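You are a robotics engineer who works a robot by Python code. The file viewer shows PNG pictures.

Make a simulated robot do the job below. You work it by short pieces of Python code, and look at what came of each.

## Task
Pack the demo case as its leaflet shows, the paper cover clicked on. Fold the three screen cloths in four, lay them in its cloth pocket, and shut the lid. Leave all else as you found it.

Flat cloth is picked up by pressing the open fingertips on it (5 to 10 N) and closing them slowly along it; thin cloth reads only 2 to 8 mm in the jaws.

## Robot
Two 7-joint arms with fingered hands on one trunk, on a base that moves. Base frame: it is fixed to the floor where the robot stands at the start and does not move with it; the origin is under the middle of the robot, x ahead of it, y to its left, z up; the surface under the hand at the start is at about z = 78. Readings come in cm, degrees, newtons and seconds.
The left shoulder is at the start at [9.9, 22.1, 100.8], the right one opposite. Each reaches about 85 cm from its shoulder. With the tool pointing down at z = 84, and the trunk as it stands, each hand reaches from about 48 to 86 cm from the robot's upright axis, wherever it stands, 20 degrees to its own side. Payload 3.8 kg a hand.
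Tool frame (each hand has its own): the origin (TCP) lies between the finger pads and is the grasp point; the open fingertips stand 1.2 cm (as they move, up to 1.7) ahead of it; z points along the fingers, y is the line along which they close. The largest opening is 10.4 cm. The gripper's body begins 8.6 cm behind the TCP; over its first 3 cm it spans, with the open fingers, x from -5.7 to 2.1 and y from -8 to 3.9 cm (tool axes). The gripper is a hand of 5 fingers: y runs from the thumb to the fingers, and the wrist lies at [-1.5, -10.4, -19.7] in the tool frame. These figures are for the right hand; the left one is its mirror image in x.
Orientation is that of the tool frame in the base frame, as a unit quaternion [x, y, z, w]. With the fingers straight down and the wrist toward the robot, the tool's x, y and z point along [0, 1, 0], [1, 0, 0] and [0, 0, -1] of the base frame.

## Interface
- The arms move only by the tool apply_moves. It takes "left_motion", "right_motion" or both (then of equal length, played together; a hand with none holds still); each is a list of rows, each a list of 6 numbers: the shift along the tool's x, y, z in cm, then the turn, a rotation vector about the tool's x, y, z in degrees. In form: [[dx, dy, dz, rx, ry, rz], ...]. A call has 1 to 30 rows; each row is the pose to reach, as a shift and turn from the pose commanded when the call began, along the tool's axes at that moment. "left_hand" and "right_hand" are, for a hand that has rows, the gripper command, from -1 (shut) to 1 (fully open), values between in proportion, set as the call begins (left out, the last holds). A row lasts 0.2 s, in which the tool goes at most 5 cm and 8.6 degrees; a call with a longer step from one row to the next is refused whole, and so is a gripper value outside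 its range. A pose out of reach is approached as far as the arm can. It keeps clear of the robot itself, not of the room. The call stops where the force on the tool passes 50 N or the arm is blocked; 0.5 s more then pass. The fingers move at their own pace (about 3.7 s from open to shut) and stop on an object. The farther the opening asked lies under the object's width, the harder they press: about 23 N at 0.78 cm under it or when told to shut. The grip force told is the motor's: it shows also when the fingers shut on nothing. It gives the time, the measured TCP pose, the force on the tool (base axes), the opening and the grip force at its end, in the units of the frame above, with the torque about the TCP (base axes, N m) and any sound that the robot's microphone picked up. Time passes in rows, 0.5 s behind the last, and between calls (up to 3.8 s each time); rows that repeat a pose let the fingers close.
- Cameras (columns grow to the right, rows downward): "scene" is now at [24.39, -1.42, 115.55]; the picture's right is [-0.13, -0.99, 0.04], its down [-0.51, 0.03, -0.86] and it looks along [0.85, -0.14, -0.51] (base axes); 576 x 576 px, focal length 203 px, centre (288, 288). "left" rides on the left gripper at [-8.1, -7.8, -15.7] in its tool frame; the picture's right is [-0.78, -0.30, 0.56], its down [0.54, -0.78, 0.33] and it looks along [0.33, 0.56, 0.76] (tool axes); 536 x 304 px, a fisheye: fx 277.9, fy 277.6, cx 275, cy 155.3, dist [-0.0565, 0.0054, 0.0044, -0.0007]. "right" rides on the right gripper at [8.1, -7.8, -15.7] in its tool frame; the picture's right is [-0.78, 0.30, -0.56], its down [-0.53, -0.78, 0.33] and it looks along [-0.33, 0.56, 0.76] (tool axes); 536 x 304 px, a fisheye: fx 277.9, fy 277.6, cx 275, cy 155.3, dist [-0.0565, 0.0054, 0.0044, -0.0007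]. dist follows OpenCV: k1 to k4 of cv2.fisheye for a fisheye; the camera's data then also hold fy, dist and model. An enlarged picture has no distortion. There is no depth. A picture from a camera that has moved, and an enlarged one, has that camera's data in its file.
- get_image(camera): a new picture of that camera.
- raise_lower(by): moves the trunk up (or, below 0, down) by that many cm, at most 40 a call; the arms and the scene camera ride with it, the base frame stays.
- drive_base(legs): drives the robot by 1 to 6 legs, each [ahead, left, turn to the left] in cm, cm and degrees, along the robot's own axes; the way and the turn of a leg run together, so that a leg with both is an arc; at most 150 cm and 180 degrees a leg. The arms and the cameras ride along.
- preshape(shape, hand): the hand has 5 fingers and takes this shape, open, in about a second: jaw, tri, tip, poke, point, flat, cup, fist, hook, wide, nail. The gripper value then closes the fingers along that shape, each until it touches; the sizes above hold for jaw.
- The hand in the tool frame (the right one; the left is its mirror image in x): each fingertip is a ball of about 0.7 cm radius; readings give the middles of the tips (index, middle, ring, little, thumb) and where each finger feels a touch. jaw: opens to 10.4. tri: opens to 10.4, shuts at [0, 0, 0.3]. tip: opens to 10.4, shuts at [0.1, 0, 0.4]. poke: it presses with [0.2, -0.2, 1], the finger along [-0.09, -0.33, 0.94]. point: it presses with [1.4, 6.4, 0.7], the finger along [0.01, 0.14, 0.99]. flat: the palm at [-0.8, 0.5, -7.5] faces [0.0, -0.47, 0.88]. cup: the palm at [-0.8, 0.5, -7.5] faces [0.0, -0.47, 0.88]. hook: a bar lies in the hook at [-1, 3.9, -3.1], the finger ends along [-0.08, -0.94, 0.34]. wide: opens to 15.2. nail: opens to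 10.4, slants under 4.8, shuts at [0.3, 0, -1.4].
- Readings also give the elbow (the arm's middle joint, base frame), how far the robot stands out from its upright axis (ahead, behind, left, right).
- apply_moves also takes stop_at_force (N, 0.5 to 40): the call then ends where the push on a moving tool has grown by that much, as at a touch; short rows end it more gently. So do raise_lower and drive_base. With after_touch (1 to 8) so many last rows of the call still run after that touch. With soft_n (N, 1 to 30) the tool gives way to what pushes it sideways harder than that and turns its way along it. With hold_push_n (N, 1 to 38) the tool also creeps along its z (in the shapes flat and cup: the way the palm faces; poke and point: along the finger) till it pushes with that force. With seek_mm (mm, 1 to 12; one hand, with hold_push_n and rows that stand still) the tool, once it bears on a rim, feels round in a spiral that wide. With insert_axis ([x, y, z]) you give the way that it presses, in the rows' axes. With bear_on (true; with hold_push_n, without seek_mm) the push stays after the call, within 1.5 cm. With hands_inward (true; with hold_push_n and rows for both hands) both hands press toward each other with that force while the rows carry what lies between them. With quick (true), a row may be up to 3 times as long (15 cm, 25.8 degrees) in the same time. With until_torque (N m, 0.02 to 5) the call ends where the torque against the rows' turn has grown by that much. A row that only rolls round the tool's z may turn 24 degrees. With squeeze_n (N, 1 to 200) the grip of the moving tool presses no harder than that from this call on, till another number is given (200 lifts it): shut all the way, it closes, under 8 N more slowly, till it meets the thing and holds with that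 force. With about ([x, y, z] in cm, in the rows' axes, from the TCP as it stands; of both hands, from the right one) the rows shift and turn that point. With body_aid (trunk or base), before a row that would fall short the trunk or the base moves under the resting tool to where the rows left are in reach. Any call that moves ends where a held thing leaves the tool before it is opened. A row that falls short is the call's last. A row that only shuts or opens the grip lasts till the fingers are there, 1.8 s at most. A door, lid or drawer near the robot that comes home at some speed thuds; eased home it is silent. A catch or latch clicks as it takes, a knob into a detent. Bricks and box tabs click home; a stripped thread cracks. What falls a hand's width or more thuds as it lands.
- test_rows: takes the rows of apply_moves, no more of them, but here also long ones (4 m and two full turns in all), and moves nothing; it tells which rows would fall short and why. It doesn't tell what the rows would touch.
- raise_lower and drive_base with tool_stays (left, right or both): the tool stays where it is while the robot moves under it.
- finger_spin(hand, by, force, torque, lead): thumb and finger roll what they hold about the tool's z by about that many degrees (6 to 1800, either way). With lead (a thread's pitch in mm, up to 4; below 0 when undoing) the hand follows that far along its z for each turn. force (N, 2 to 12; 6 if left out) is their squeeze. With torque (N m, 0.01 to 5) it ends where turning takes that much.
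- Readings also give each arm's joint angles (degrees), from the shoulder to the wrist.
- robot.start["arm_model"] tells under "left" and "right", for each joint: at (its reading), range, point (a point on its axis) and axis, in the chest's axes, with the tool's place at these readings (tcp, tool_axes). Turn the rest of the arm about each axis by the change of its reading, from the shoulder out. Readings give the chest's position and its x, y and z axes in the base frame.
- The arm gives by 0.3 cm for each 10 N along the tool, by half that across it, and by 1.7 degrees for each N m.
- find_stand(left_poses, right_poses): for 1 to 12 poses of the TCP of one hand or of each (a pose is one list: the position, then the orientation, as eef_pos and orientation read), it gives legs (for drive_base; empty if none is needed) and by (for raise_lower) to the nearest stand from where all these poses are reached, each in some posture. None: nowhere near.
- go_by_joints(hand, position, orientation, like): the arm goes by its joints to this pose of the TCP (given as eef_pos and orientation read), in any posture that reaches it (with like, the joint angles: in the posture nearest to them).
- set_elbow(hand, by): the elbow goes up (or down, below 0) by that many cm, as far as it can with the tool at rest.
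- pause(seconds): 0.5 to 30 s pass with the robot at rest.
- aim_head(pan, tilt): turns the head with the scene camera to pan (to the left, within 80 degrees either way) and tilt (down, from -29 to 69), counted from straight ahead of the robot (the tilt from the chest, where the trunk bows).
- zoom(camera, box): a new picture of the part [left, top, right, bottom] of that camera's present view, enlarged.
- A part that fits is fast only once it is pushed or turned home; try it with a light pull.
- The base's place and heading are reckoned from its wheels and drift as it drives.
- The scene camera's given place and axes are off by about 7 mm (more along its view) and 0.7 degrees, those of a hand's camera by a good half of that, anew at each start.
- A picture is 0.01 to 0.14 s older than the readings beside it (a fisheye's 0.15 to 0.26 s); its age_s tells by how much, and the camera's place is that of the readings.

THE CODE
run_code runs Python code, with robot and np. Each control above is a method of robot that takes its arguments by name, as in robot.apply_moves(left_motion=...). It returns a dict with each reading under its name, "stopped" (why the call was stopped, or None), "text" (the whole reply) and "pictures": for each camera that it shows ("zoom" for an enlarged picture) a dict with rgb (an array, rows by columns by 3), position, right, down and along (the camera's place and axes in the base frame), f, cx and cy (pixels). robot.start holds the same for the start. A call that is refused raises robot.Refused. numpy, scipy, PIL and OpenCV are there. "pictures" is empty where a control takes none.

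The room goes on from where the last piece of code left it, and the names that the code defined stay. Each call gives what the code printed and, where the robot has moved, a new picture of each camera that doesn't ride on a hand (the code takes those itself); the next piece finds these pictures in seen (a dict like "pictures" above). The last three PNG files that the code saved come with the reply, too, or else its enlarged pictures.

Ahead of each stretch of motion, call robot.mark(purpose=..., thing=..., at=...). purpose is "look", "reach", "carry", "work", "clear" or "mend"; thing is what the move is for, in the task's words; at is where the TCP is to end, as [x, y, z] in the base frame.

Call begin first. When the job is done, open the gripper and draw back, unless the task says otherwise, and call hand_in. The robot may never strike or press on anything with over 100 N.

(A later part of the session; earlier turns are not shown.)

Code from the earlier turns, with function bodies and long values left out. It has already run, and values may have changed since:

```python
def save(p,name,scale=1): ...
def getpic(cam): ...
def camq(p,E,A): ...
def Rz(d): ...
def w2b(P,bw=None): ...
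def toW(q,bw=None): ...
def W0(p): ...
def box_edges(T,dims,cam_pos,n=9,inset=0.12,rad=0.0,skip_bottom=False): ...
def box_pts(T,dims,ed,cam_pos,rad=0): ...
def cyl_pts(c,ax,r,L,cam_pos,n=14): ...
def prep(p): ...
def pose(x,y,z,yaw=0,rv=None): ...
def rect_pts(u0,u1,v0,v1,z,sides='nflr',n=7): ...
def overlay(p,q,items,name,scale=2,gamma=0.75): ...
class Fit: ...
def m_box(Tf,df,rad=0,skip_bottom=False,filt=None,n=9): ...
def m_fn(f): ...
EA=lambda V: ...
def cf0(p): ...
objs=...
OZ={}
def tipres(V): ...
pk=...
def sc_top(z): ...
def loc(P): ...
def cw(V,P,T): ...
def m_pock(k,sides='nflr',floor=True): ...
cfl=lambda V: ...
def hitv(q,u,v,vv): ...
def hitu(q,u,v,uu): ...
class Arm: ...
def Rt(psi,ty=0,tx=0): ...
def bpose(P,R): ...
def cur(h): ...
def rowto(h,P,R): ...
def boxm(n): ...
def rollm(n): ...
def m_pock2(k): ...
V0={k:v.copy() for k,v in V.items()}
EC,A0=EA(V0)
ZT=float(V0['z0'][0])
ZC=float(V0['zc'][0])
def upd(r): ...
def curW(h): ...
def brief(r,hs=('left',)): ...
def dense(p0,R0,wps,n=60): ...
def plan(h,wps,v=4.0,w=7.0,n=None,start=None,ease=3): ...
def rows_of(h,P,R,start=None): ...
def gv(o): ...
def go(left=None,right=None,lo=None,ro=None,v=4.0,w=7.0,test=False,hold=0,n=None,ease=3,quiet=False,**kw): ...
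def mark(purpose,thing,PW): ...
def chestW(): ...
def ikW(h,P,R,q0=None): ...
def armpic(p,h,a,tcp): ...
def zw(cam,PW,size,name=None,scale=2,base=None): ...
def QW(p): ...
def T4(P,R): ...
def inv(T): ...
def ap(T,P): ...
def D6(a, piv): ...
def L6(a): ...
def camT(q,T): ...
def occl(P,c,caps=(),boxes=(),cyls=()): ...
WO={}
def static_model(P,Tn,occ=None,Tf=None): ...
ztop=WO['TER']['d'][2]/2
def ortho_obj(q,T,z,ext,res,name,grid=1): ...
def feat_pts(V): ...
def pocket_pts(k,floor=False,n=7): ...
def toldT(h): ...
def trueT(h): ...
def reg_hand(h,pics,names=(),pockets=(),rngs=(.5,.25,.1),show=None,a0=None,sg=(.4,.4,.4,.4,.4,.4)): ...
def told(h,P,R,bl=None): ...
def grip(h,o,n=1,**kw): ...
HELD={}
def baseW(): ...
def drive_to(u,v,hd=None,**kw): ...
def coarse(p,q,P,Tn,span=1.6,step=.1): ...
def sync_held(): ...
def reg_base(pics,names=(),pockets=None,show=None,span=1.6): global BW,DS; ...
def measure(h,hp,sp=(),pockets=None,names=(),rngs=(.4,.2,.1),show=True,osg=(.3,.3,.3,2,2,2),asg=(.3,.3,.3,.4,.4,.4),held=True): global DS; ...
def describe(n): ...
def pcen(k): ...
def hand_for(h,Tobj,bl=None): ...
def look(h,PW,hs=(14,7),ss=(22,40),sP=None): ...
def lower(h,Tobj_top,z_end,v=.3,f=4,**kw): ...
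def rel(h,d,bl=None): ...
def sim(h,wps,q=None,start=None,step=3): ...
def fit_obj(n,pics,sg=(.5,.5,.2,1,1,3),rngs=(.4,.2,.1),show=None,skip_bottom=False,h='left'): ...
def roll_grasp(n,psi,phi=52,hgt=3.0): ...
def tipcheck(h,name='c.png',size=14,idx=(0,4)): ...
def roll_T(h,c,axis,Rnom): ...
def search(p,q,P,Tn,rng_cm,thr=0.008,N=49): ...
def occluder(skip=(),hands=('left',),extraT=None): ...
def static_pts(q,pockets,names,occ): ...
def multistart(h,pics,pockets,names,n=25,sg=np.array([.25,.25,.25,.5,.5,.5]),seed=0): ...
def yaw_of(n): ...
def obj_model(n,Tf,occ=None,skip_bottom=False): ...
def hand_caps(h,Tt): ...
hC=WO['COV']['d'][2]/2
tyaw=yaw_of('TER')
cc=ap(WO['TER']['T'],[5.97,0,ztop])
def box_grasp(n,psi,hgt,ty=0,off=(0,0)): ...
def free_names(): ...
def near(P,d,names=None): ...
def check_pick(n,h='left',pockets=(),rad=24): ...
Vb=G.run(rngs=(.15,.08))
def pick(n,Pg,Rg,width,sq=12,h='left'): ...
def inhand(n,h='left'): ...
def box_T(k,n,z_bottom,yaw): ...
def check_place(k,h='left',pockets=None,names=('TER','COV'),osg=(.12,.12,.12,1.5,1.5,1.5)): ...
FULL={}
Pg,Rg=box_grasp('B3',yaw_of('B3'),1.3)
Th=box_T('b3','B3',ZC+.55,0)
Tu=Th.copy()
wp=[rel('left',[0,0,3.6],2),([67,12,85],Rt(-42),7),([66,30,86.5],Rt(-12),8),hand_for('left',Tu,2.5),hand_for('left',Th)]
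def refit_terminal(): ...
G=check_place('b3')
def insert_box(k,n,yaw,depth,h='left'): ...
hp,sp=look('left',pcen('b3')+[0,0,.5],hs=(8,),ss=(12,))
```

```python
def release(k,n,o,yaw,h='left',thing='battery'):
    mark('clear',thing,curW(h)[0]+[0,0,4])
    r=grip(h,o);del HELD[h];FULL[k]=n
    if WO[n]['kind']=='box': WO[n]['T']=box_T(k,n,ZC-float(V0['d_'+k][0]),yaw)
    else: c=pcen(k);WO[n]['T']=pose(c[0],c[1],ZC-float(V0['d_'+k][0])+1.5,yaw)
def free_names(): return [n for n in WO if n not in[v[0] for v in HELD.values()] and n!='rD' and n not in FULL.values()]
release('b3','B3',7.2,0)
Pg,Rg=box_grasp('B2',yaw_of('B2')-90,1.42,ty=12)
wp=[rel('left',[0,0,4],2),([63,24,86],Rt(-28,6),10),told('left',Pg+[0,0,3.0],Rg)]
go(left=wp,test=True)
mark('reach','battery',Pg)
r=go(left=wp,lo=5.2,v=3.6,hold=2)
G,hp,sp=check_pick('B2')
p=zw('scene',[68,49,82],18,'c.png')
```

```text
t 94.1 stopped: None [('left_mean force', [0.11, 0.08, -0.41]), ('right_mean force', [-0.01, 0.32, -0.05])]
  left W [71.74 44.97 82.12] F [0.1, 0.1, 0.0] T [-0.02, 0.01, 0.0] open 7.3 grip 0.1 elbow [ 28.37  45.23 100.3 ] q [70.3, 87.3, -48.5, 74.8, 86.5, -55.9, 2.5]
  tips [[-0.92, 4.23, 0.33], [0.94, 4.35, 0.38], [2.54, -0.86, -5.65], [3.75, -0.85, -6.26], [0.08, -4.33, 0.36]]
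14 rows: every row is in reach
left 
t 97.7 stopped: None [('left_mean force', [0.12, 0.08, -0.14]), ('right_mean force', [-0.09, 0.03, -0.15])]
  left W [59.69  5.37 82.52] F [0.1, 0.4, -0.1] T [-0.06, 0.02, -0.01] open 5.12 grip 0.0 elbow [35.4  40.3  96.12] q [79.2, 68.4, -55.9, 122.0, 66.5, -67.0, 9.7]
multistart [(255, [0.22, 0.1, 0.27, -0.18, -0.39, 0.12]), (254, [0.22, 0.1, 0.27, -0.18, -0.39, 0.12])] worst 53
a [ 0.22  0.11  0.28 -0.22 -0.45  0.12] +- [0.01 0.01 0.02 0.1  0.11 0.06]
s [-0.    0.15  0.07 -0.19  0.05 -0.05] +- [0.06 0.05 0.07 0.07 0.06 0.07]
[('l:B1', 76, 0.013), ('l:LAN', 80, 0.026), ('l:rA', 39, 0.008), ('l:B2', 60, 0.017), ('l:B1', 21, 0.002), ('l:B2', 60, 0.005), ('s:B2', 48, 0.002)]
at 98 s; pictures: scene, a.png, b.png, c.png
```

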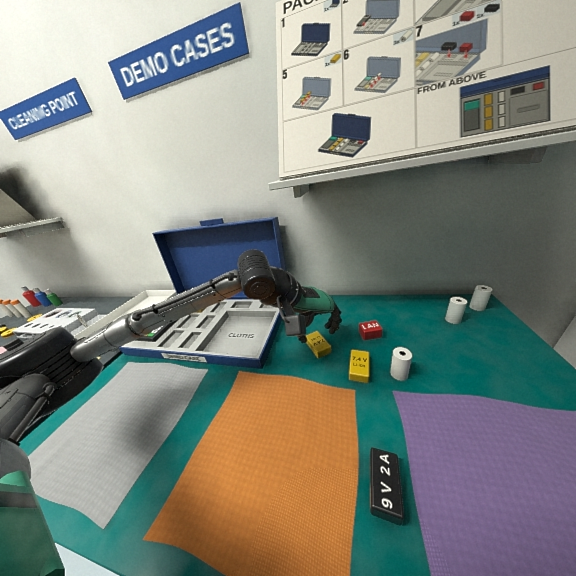

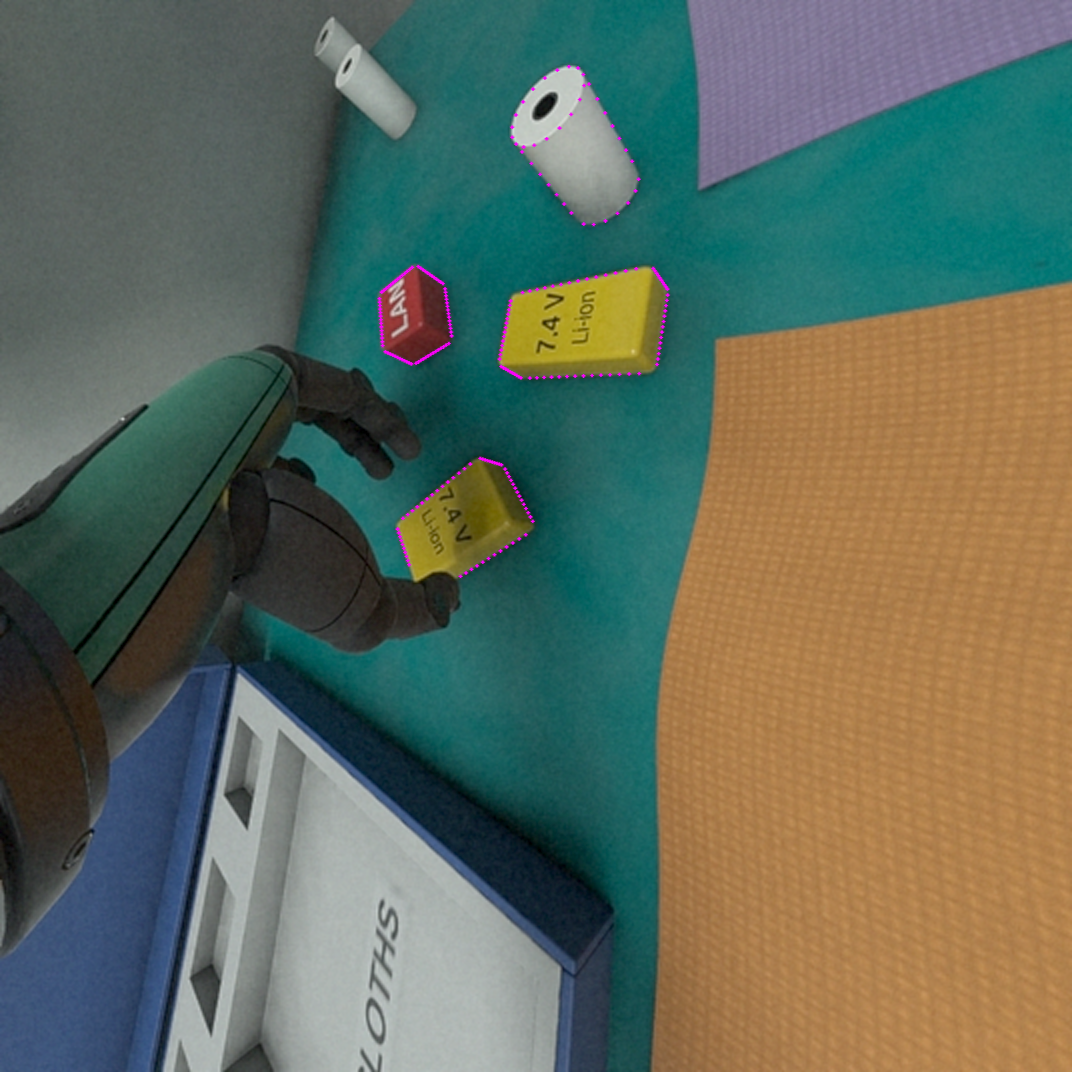

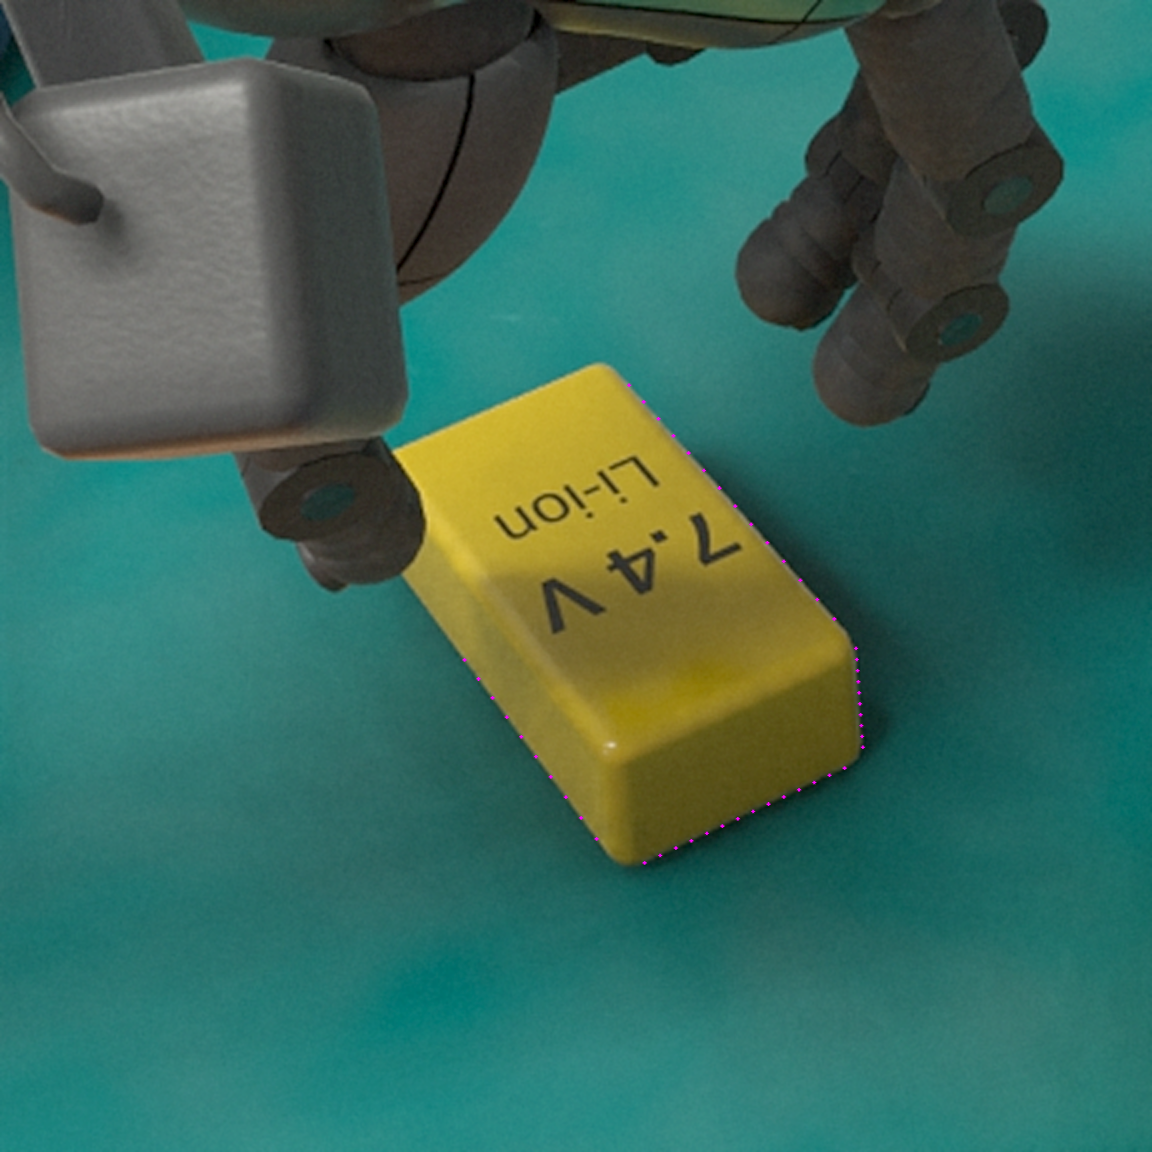

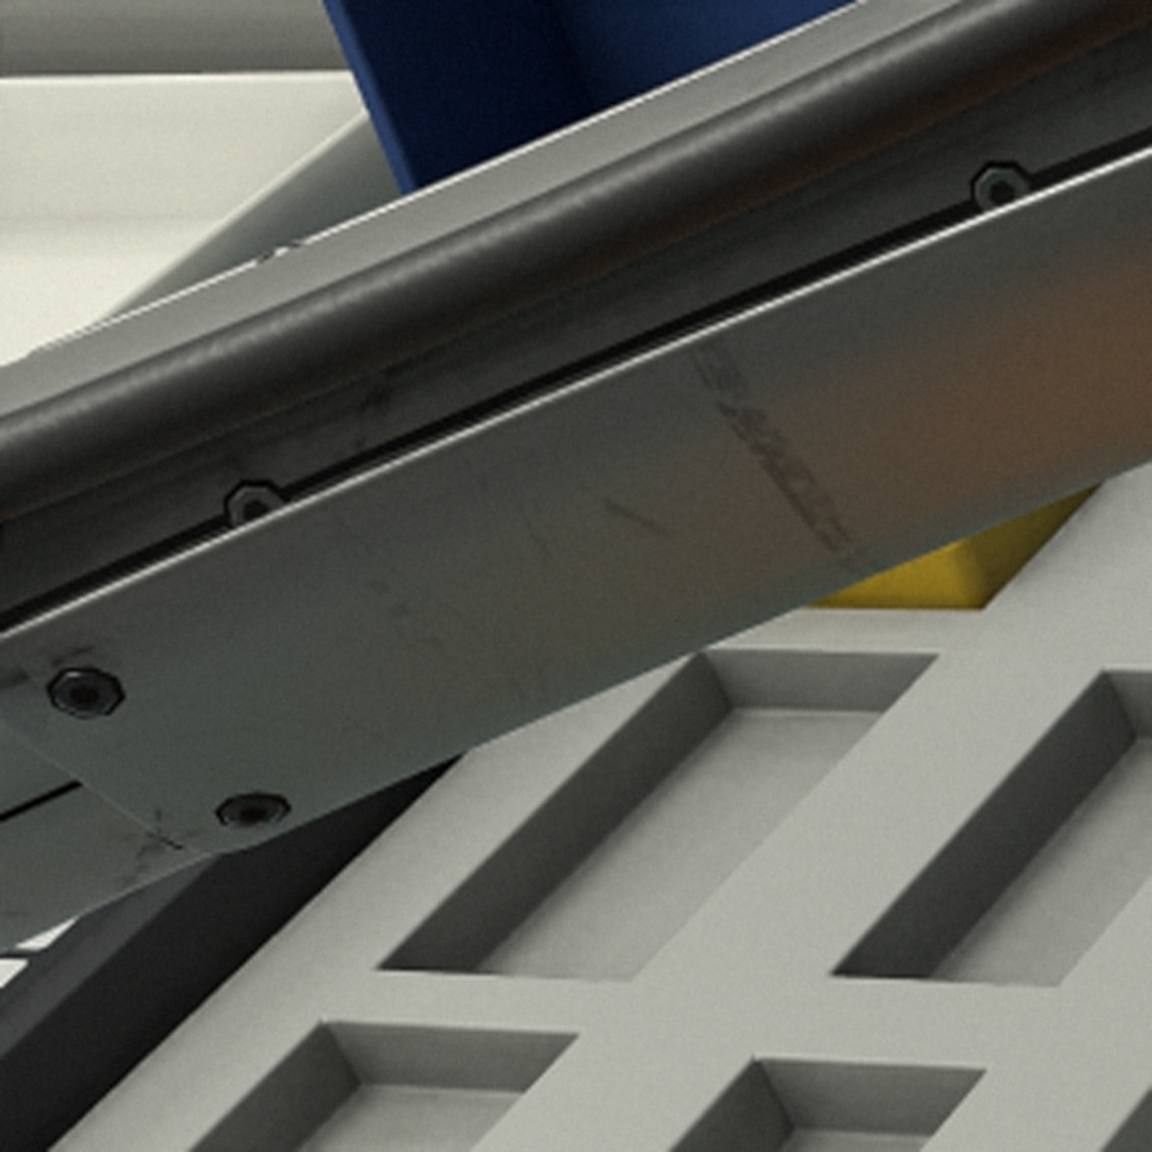

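```python
Pg,Rg=box_grasp('B2',yaw_of('B2')-90,1.42,ty=12)
pick('B2',Pg,Rg,3.6);inhand('B2')
Th=box_T('b2','B2',ZC+.6,0);Tu=Th.copy();Tu[:3,3]+=[-.5,-3,3]
wp=[rel('left',[0,0,5.5],3),([61,26,86.8],Rt(-72,12),8),hand_for('left',Tu,2.5),hand_for('left',Th)]
go(left=wp,test=True)
mark('carry','battery',wp[-1][0])
r=go(left=wp,v=3.4,hold=2)
G=check_place('b2')
```

```text
t 99.4 stopped: None []
  left W [59.8   5.41 79.53] F [0.1, 0.2, 0.0] T [-0.04, 0.02, -0.01] open 5.12 grip 0.1 elbow [35.14 40.48 95.31] q [76.0, 68.5, -57.4, 121.4, 63.5, -63.7, 10.6]
t 100.7 stopped: None [('left_mean force', [0.2, 0.16, 0.06]), ('left_touch', [[-0.81, 1.78, 0.36], [0.89, 1.79, 0.35], None, None, [0.01, -1.73, 0.31]]), ('right_mean force', [-0.1, 0.04, -0.17])]
  left W [59.8   5.39 79.51] F [0.2, 0.2, 0.1] T [-0.06, 0.03, -0.01] open 3.24 grip 12.2 elbow [35.13 40.38 95.3 ] q [75.9, 68.5, -57.4, 121.4, 63.5, -63.6, 10.6]
  tips [[-0.76, 2.29, 0.38], [0.86, 2.26, 0.41], [2.48, -0.68, -6.09], [3.62, -0.76, -6.69], [-0.07, -2.33, 0.27]]
a [ 0.21  0.11  0.27 -0.21 -0.45  0.12] +- [0.05 0.05 0.05 0.05 0.05 0.05]
s [ 0.02  0.14  0.08 -0.2   0.03 -0.05] +- [0.07 0.06 0.07 0.07 0.06 0.07]
o [ 0.03 -0.17 -0.01  0.01 -0.04  0.62] +- [0.02 0.03 0.04 0.53 0.47 0.35]
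[('l:B2', 37, 0.005), ('s:B2', 34, 0.003)]
in hand [-0.03  0.12  0.66]
B2 at [60.16  5.46 79.14] yaw 37.27 pitch 0.04 roll 0.01
14 rows: every row is in reach
left 
t 104.5 stopped: None [('left_mean force', [-0.06, 0.15, -1.1]), ('left_touch', [[-0.91, 1.85, 0.39], [0.7, 1.83, 0.2], None, None, [-0.06, -1.84, 0.27]]), ('right_mean force', [0.08, 0.11, 0.01])]
  left W [64.01 45.17 83.23] F [0.1, 0.0, -0.9] T [0.0, 0.01, 0.0] open 3.26 grip 12.4 elbow [31.29 43.76 99.41] q [80.8, 80.1, -49.7, 50.6, 116.4, -97.1, -105.3]
multistart [(253, [0.11, 0.18, 0.23, -0.86, -0.44, 0.32]), (253, [0.11, 0.18, 0.24, -0.86, -0.45, 0.32])] worst 76
a [ 0.11  0.18  0.23 -0.82 -0.48  0.34] +- [0.01 0.01 0.01 0.05 0.08 0.03]
s [ 0.03  0.15  0.02 -0.12  0.01 -0.02] +- [0.04 0.04 0.05 0.03 0.03 0.03]
o [ 0.05  0.07 -0.11  0.9  -0.19 -0.49] +- [0.01 0.01 0.01 0.4  0.28 0.28]
[('l:b1', 28, 0.017), ('l:b2', 11, 0.007), ('l:r1', 28, 0.015), ('l:r2', 15, 0.025), ('l:L', 20, 0.056), ('l:C', 42, 0.031), ('l:TER', 89, 0.009), ('l:COV', 42, 0.054), ('l:B2', 37, 0.024), ('l:b1', 17, 0.013), ('l:b2', 11, 0.006), ('l:r1', 10, 0.008), ('l:r2', 15, 0.015), ('l:C', 5, 0.011), ('l:TER', 28, 0.009), ('l:COV', 10, 0.019), ('l:B2', 37, 0.014), ('s:b1', 12, 0.005), ('s:b2', 16, 0.009), ('s:r1', 11, 0.012), ('s:r2', 13, 0.008), ('s:TER', 8, 0.013), ('s:B3', 11, 0.054), ('s:B2', 50, 0.008), ('s:b1', 28, 0.012), ('s:b2', 16, 0.007), ('s:r1', 28, 0.004), ('s:r2', 28, 0.005), ('s:r3', 28, 0.008), ('s:P', 9, 0.007), ('s:C', 23, 0.017), ('s:TER', 68, 0.007), ('s:B3', 31, 0.032), ('s:B2', 53, 0.018)]
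in hand [-0.    0.06  0.78]
B2 at [64.27 45.28 82.7 ] yaw -0.15 pitch -0.13 roll 0.52
pocket [64.4  45.19 80.99]
at 104 s; pictures: scene, a.png, b.png
```

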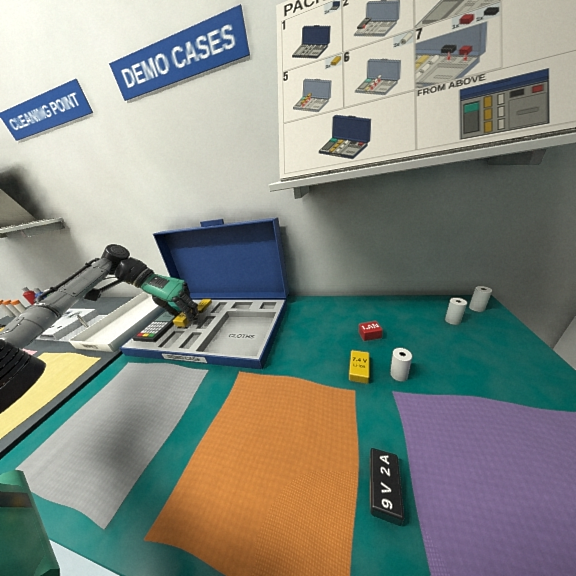

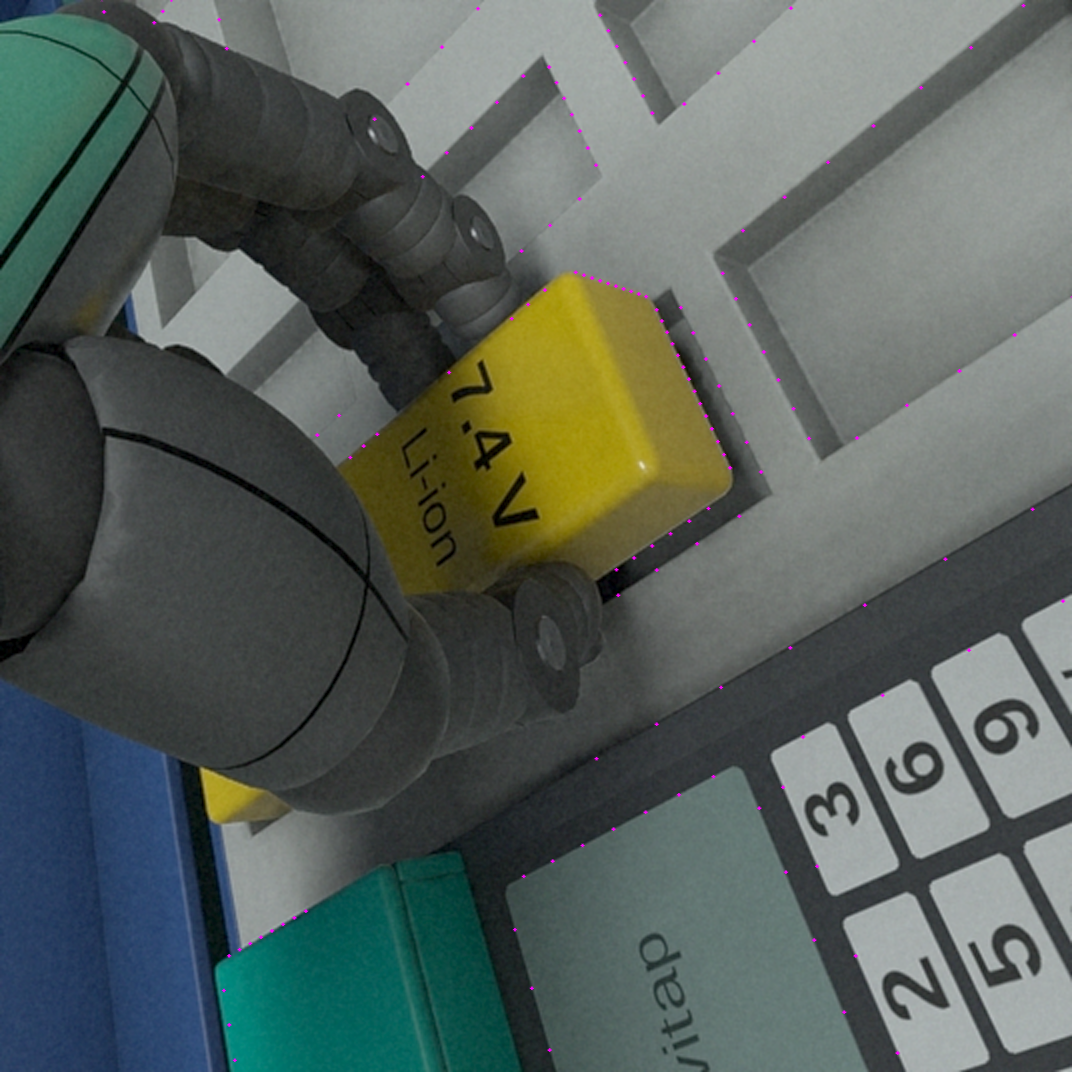

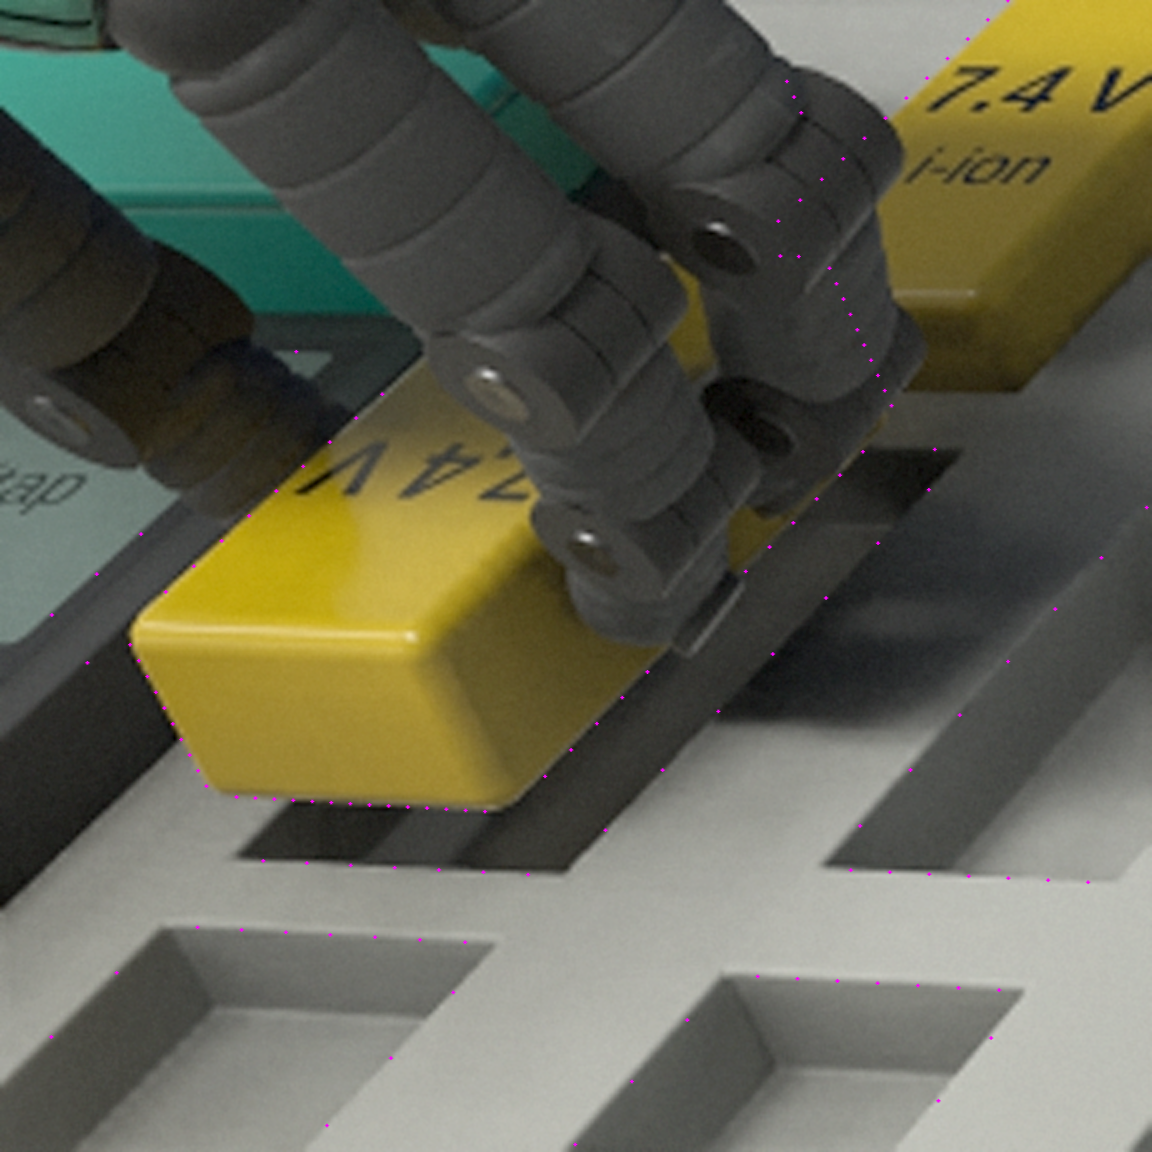

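```python
pl=zw('left',WO['COV']['T'][:3,3],10);psc=zw('scene',WO['COV']['T'][:3,3],14)
G=fit_obj('COV',[pl,psc],sg=(.2,.2,.2,1,1,1),rngs=(.25,.12,.08),show='c.png');print('seat',ap(WO['TER']['T'],[5.97,0,ztop+hC]))
r=insert_box('b2','B2',0,.48);sync_held();describe('B2')
hp,sp=look('left',pcen('b2')+[0,0,.5],hs=(8,),ss=(12,));save(sp[0],'tmp/b2.png',2)
assert not r['stopped'] and r['left_force'][2]<0.5
release('b2','B2',4.3,0)
Pg,Rg=box_grasp('B1',yaw_of('B1')-90,1.35,off=(0,-.15))
wp=[rel('left',[0,0,4.5],2),([59,22,86.5],Rt(-92,6),8),([55.2,-1,85.5],Rg,2.5),told('left',Pg+[0,0,3.0],Rg)]
go(left=wp,test=True);print(sim('left',wp,step=5))
```

```text
COV at [70.38 53.36 83.01] yaw 90.41 pitch -0.22 roll -0.05
[('COV', 16, 43, 0.002), ('COV', 0, 0, None)]
seat [70.34 53.33 82.96]
t 106.0 stopped: None [('left_touch', [[-0.97, 1.95, 0.57], [0.88, 1.81, 0.29], None, None, [-0.06, -1.83, 0.25]])]
  left W [64.17 45.15 82.21] F [0.1, 0.4, 0.9] T [-0.06, 0.03, 0.0] open 3.28 grip 12.1 elbow [31.35 43.63 99.21] q [79.4, 79.7, -49.8, 49.8, 117.4, -96.1, -106.5]
B2 at [64.42 45.26 81.68] yaw -0.20 pitch -0.08 roll 0.05
Traceback (most recent call last):
  File "code61", line 5, in <module>
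    assert not r['stopped'] and r['left_force'][2]<0.5
           ^^^^^^^^^^^^^^^^^^^^^^^^^^^^^^^^^^^^^^^^^^^
AssertionError
at 106 s; pictures: scene, c.png, b2.png
```

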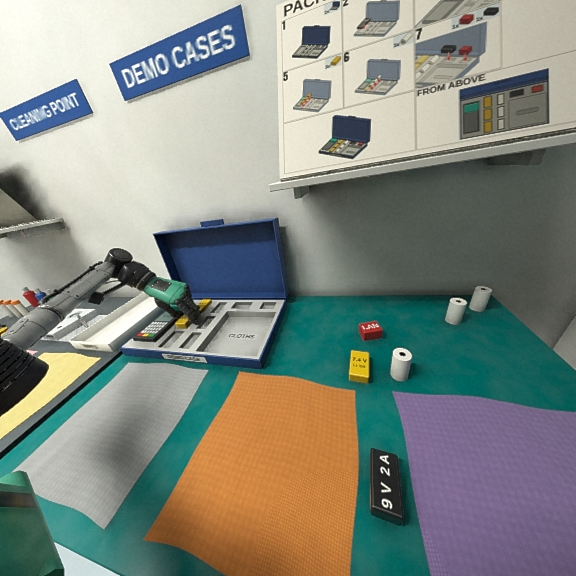

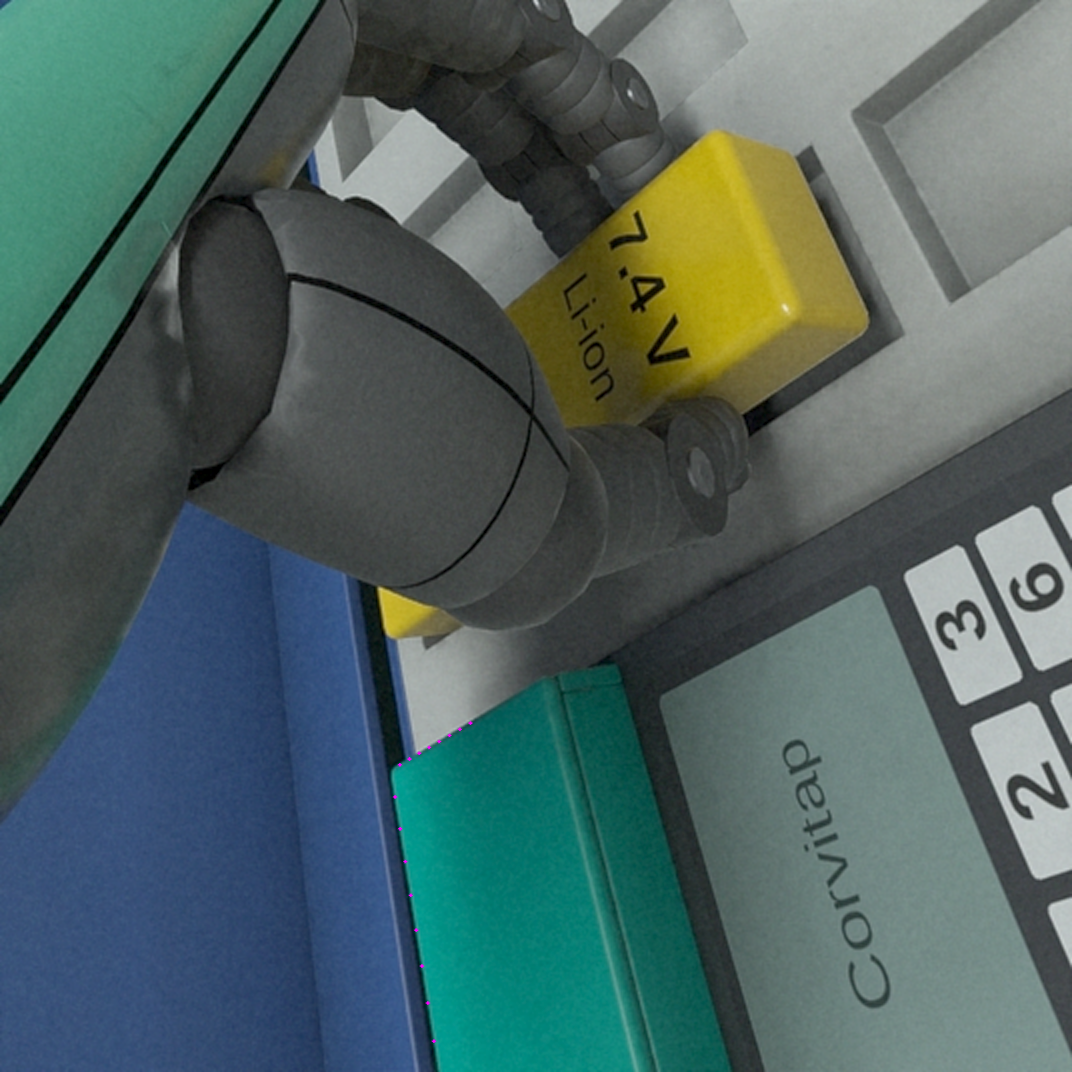

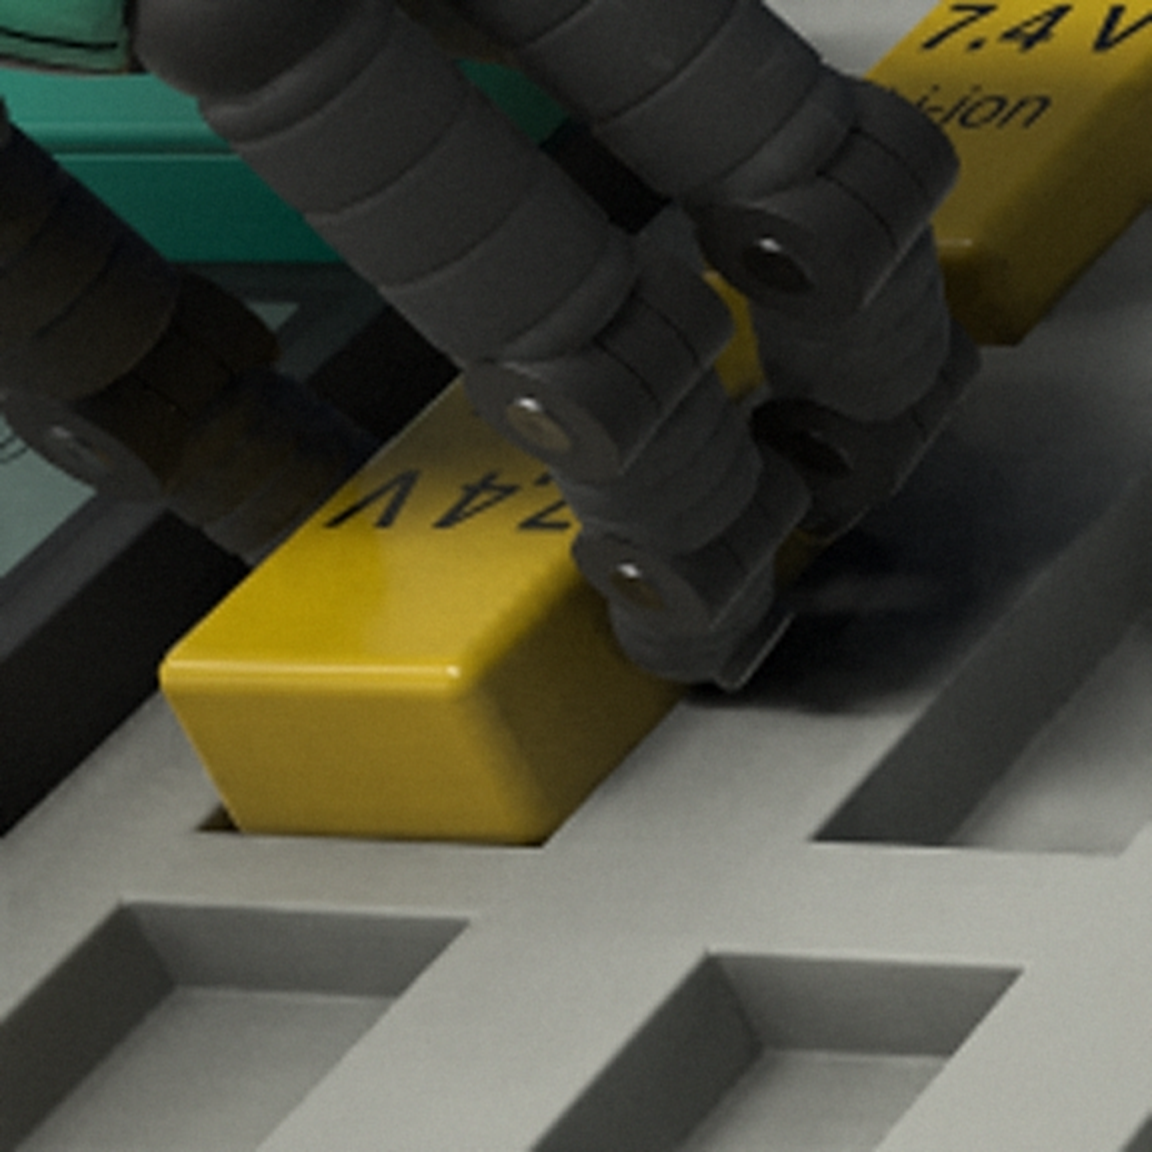

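```python
G=check_place('b2',osg=(.15,.15,.25,4,4,2))
```

```text
multistart [(253, [0.12, 0.15, 0.27, -0.41, -0.44, 0.23]), (252, [0.12, 0.15, 0.27, -0.41, -0.44, 0.23])] worst 76
a [ 0.12  0.15  0.26 -0.31 -0.46  0.29] +- [0.01 0.01 0.01 0.04 0.07 0.03]
s [ 0.05  0.14 -0.02 -0.09  0.01 -0.01] +- [0.04 0.04 0.05 0.03 0.03 0.03]
o [ 0.02 -0.05  0.03 -1.93  0.68  1.63] +- [0.01 0.01 0.02 0.97 0.47 0.42]
[('l:b1', 28, 0.013), ('l:b2', 7, 0.033), ('l:r1', 28, 0.014), ('l:r2', 14, 0.029), ('l:r3', 3, 0.055), ('l:L', 23, 0.069), ('l:C', 42, 0.058), ('l:TER', 88, 0.008), ('l:COV', 46, 0.044), ('l:B2', 18, 0.023), ('l:b1', 17, 0.013), ('l:b2', 7, 0.004), ('l:r1', 11, 0.008), ('l:r2', 14, 0.011), ('l:L', 6, 0.013), ('l:C', 6, 0.012), ('l:TER', 28, 0.009), ('l:COV', 13, 0.012), ('l:B2', 18, 0.011), ('s:b1', 12, 0.004), ('s:b2', 12, 0.008), ('s:r1', 11, 0.011), ('s:r2', 13, 0.009), ('s:TER', 6, 0.012), ('s:B3', 9, 0.051), ('s:B2', 21, 0.006), ('s:b1', 28, 0.014), ('s:b2', 12, 0.009), ('s:r1', 28, 0.004), ('s:r2', 28, 0.008), ('s:r3', 28, 0.006), ('s:P', 9, 0.006), ('s:C', 23, 0.014), ('s:TER', 65, 0.008), ('s:B3', 29, 0.024), ('s:B2', 24, 0.011)]
in hand [0.02 0.11 0.75]
B2 at [64.46 45.19 81.74] yaw 1.37 pitch -0.79 roll -1.36
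pocket [64.4  45.19 80.99]
at 106 s; pictures: a.png, b.png
```

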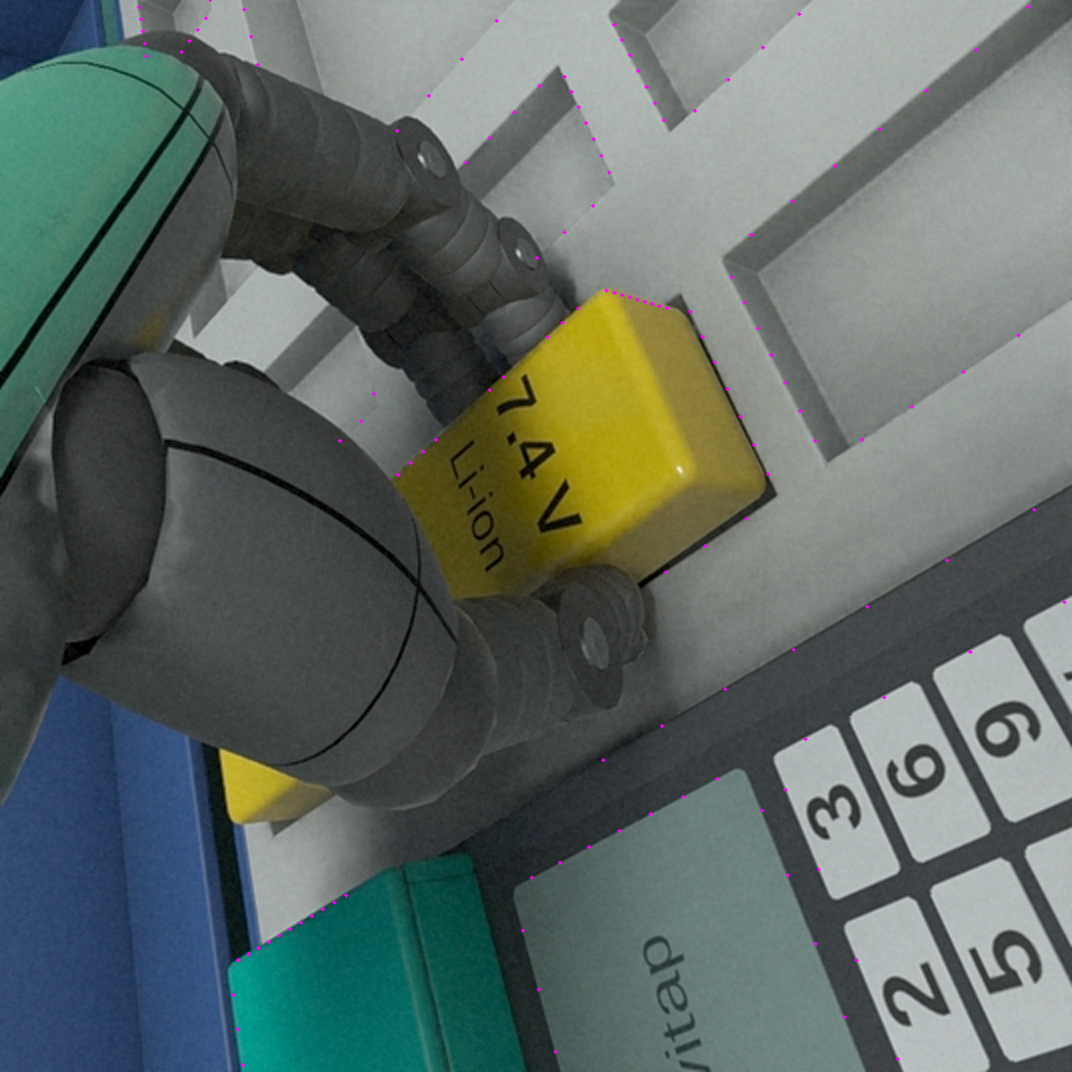

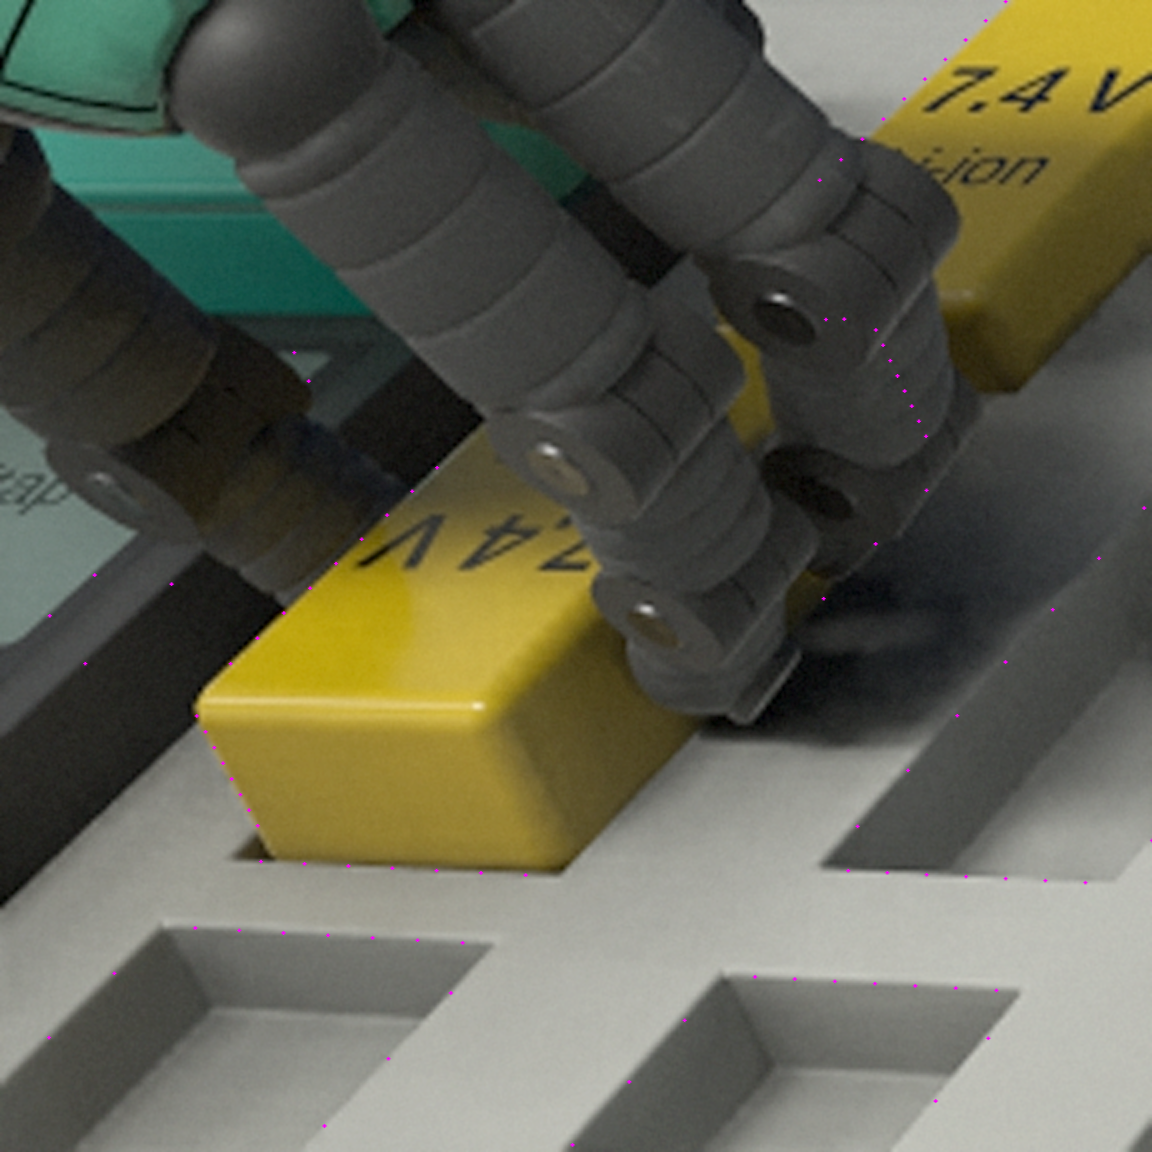

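```python
release('b2','B2',4.3,0)
Pg,Rg=box_grasp('B1',yaw_of('B1')-90,1.42,off=(0,-.15))
wp=[rel('left',[0,0,4.5],2),([59,22,86.5],Rt(-92,6),8),([55.2,-1,85.5],Rg,2.5),told('left',Pg+[0,0,3.0],Rg)]
go(left=wp,test=True);print(sim('left',wp,step=5))
mark('reach','battery',Pg)
r=go(left=wp,lo=5.0,v=3.6,hold=2)
G,hp,sp=check_pick('B1')
p=zw('scene',[66,47,82],22,'c.png')
```

```text
t 107.2 stopped: None [('left_mean force', [-0.12, 0.57, 1.07]), ('left_touch', [[-1.24, 3.04, 1.22], None, None, None, None]), ('right_mean force', [0.04, 0.09, 0.0])]
  left W [64.17 45.14 82.19] F [0.0, 0.5, 0.9] T [-0.03, 0.03, 0.0] open 4.16 grip 0.2 elbow [31.35 43.63 99.21] q [79.4, 79.7, -49.8, 49.8, 117.3, -96.1, -106.5]
  tips [[-0.93, 2.9, 0.42], [0.92, 2.75, 0.42], [2.52, -0.39, -6.58], [3.73, -0.56, -7.09], [0.01, -2.81, 0.3]]
16 rows: every row is in reach
left 
   [61.6 33.6 86.6] [ 73.  88. -45.  81. 123. -87. -85.] err 0.01 elbow [ 28.  45. 101.] wrist [ 60.  44. 106.]
   [57.8 14.6 86.2] [ 73.  77. -42. 104. 113. -79. -54.] err 0.01 elbow [32. 43. 98.] wrist [ 58.  25. 106.]
   [54.9 -2.6 83.6] [ 85.  53. -58. 105. 100. -75. -33.] err 0.0 elbow [40. 34. 95.] wrist [ 58.   8. 103.]
   [54.8 -3.5 82.6] [ 85.  52. -60. 105.  99. -73. -32.] err 0.0 elbow [41. 34. 95.] wrist [ 57.   7. 102.]
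[ 85.48  52.18 -60.23 104.72  99.11 -73.22 -32.41]
t 111.3 stopped: None [('left_mean force', [0.29, -0.15, -0.01]), ('right_mean force', [0.12, 0.23, 0.31])]
  left W [54.93 -3.49 82.45] F [0.1, 0.1, 0.3] T [0.0, 0.01, 0.01] open 4.96 grip 0.2 elbow [40.55 33.93 94.7 ] q [85.4, 52.3, -60.1, 105.0, 98.7, -72.9, -32.2]
multistart [(182, [0.21, 0.04, 0.3, -0.34, -0.12, 0.17]), (182, [0.21, 0.04, 0.3, -0.34, -0.12, 0.17])] worst 134
a [ 0.21  0.05  0.31 -0.38 -0.15  0.18] +- [0.02 0.02 0.03 0.23 0.11 0.06]
s [ 0.    0.09 -0.03 -0.13 -0.   -0.04] +- [0.05 0.05 0.06 0.07 0.06 0.06]
[('l:PSU', 80, 0.012), ('l:rA', 18, 0.02), ('l:B1', 54, 0.012), ('l:rA', 13, 0.011), ('l:B1', 54, 0.004), ('s:LAN', 11, 0.007), ('s:B1', 76, 0.006)]
at 111 s; pictures: scene, a.png, b.png, c.png
```

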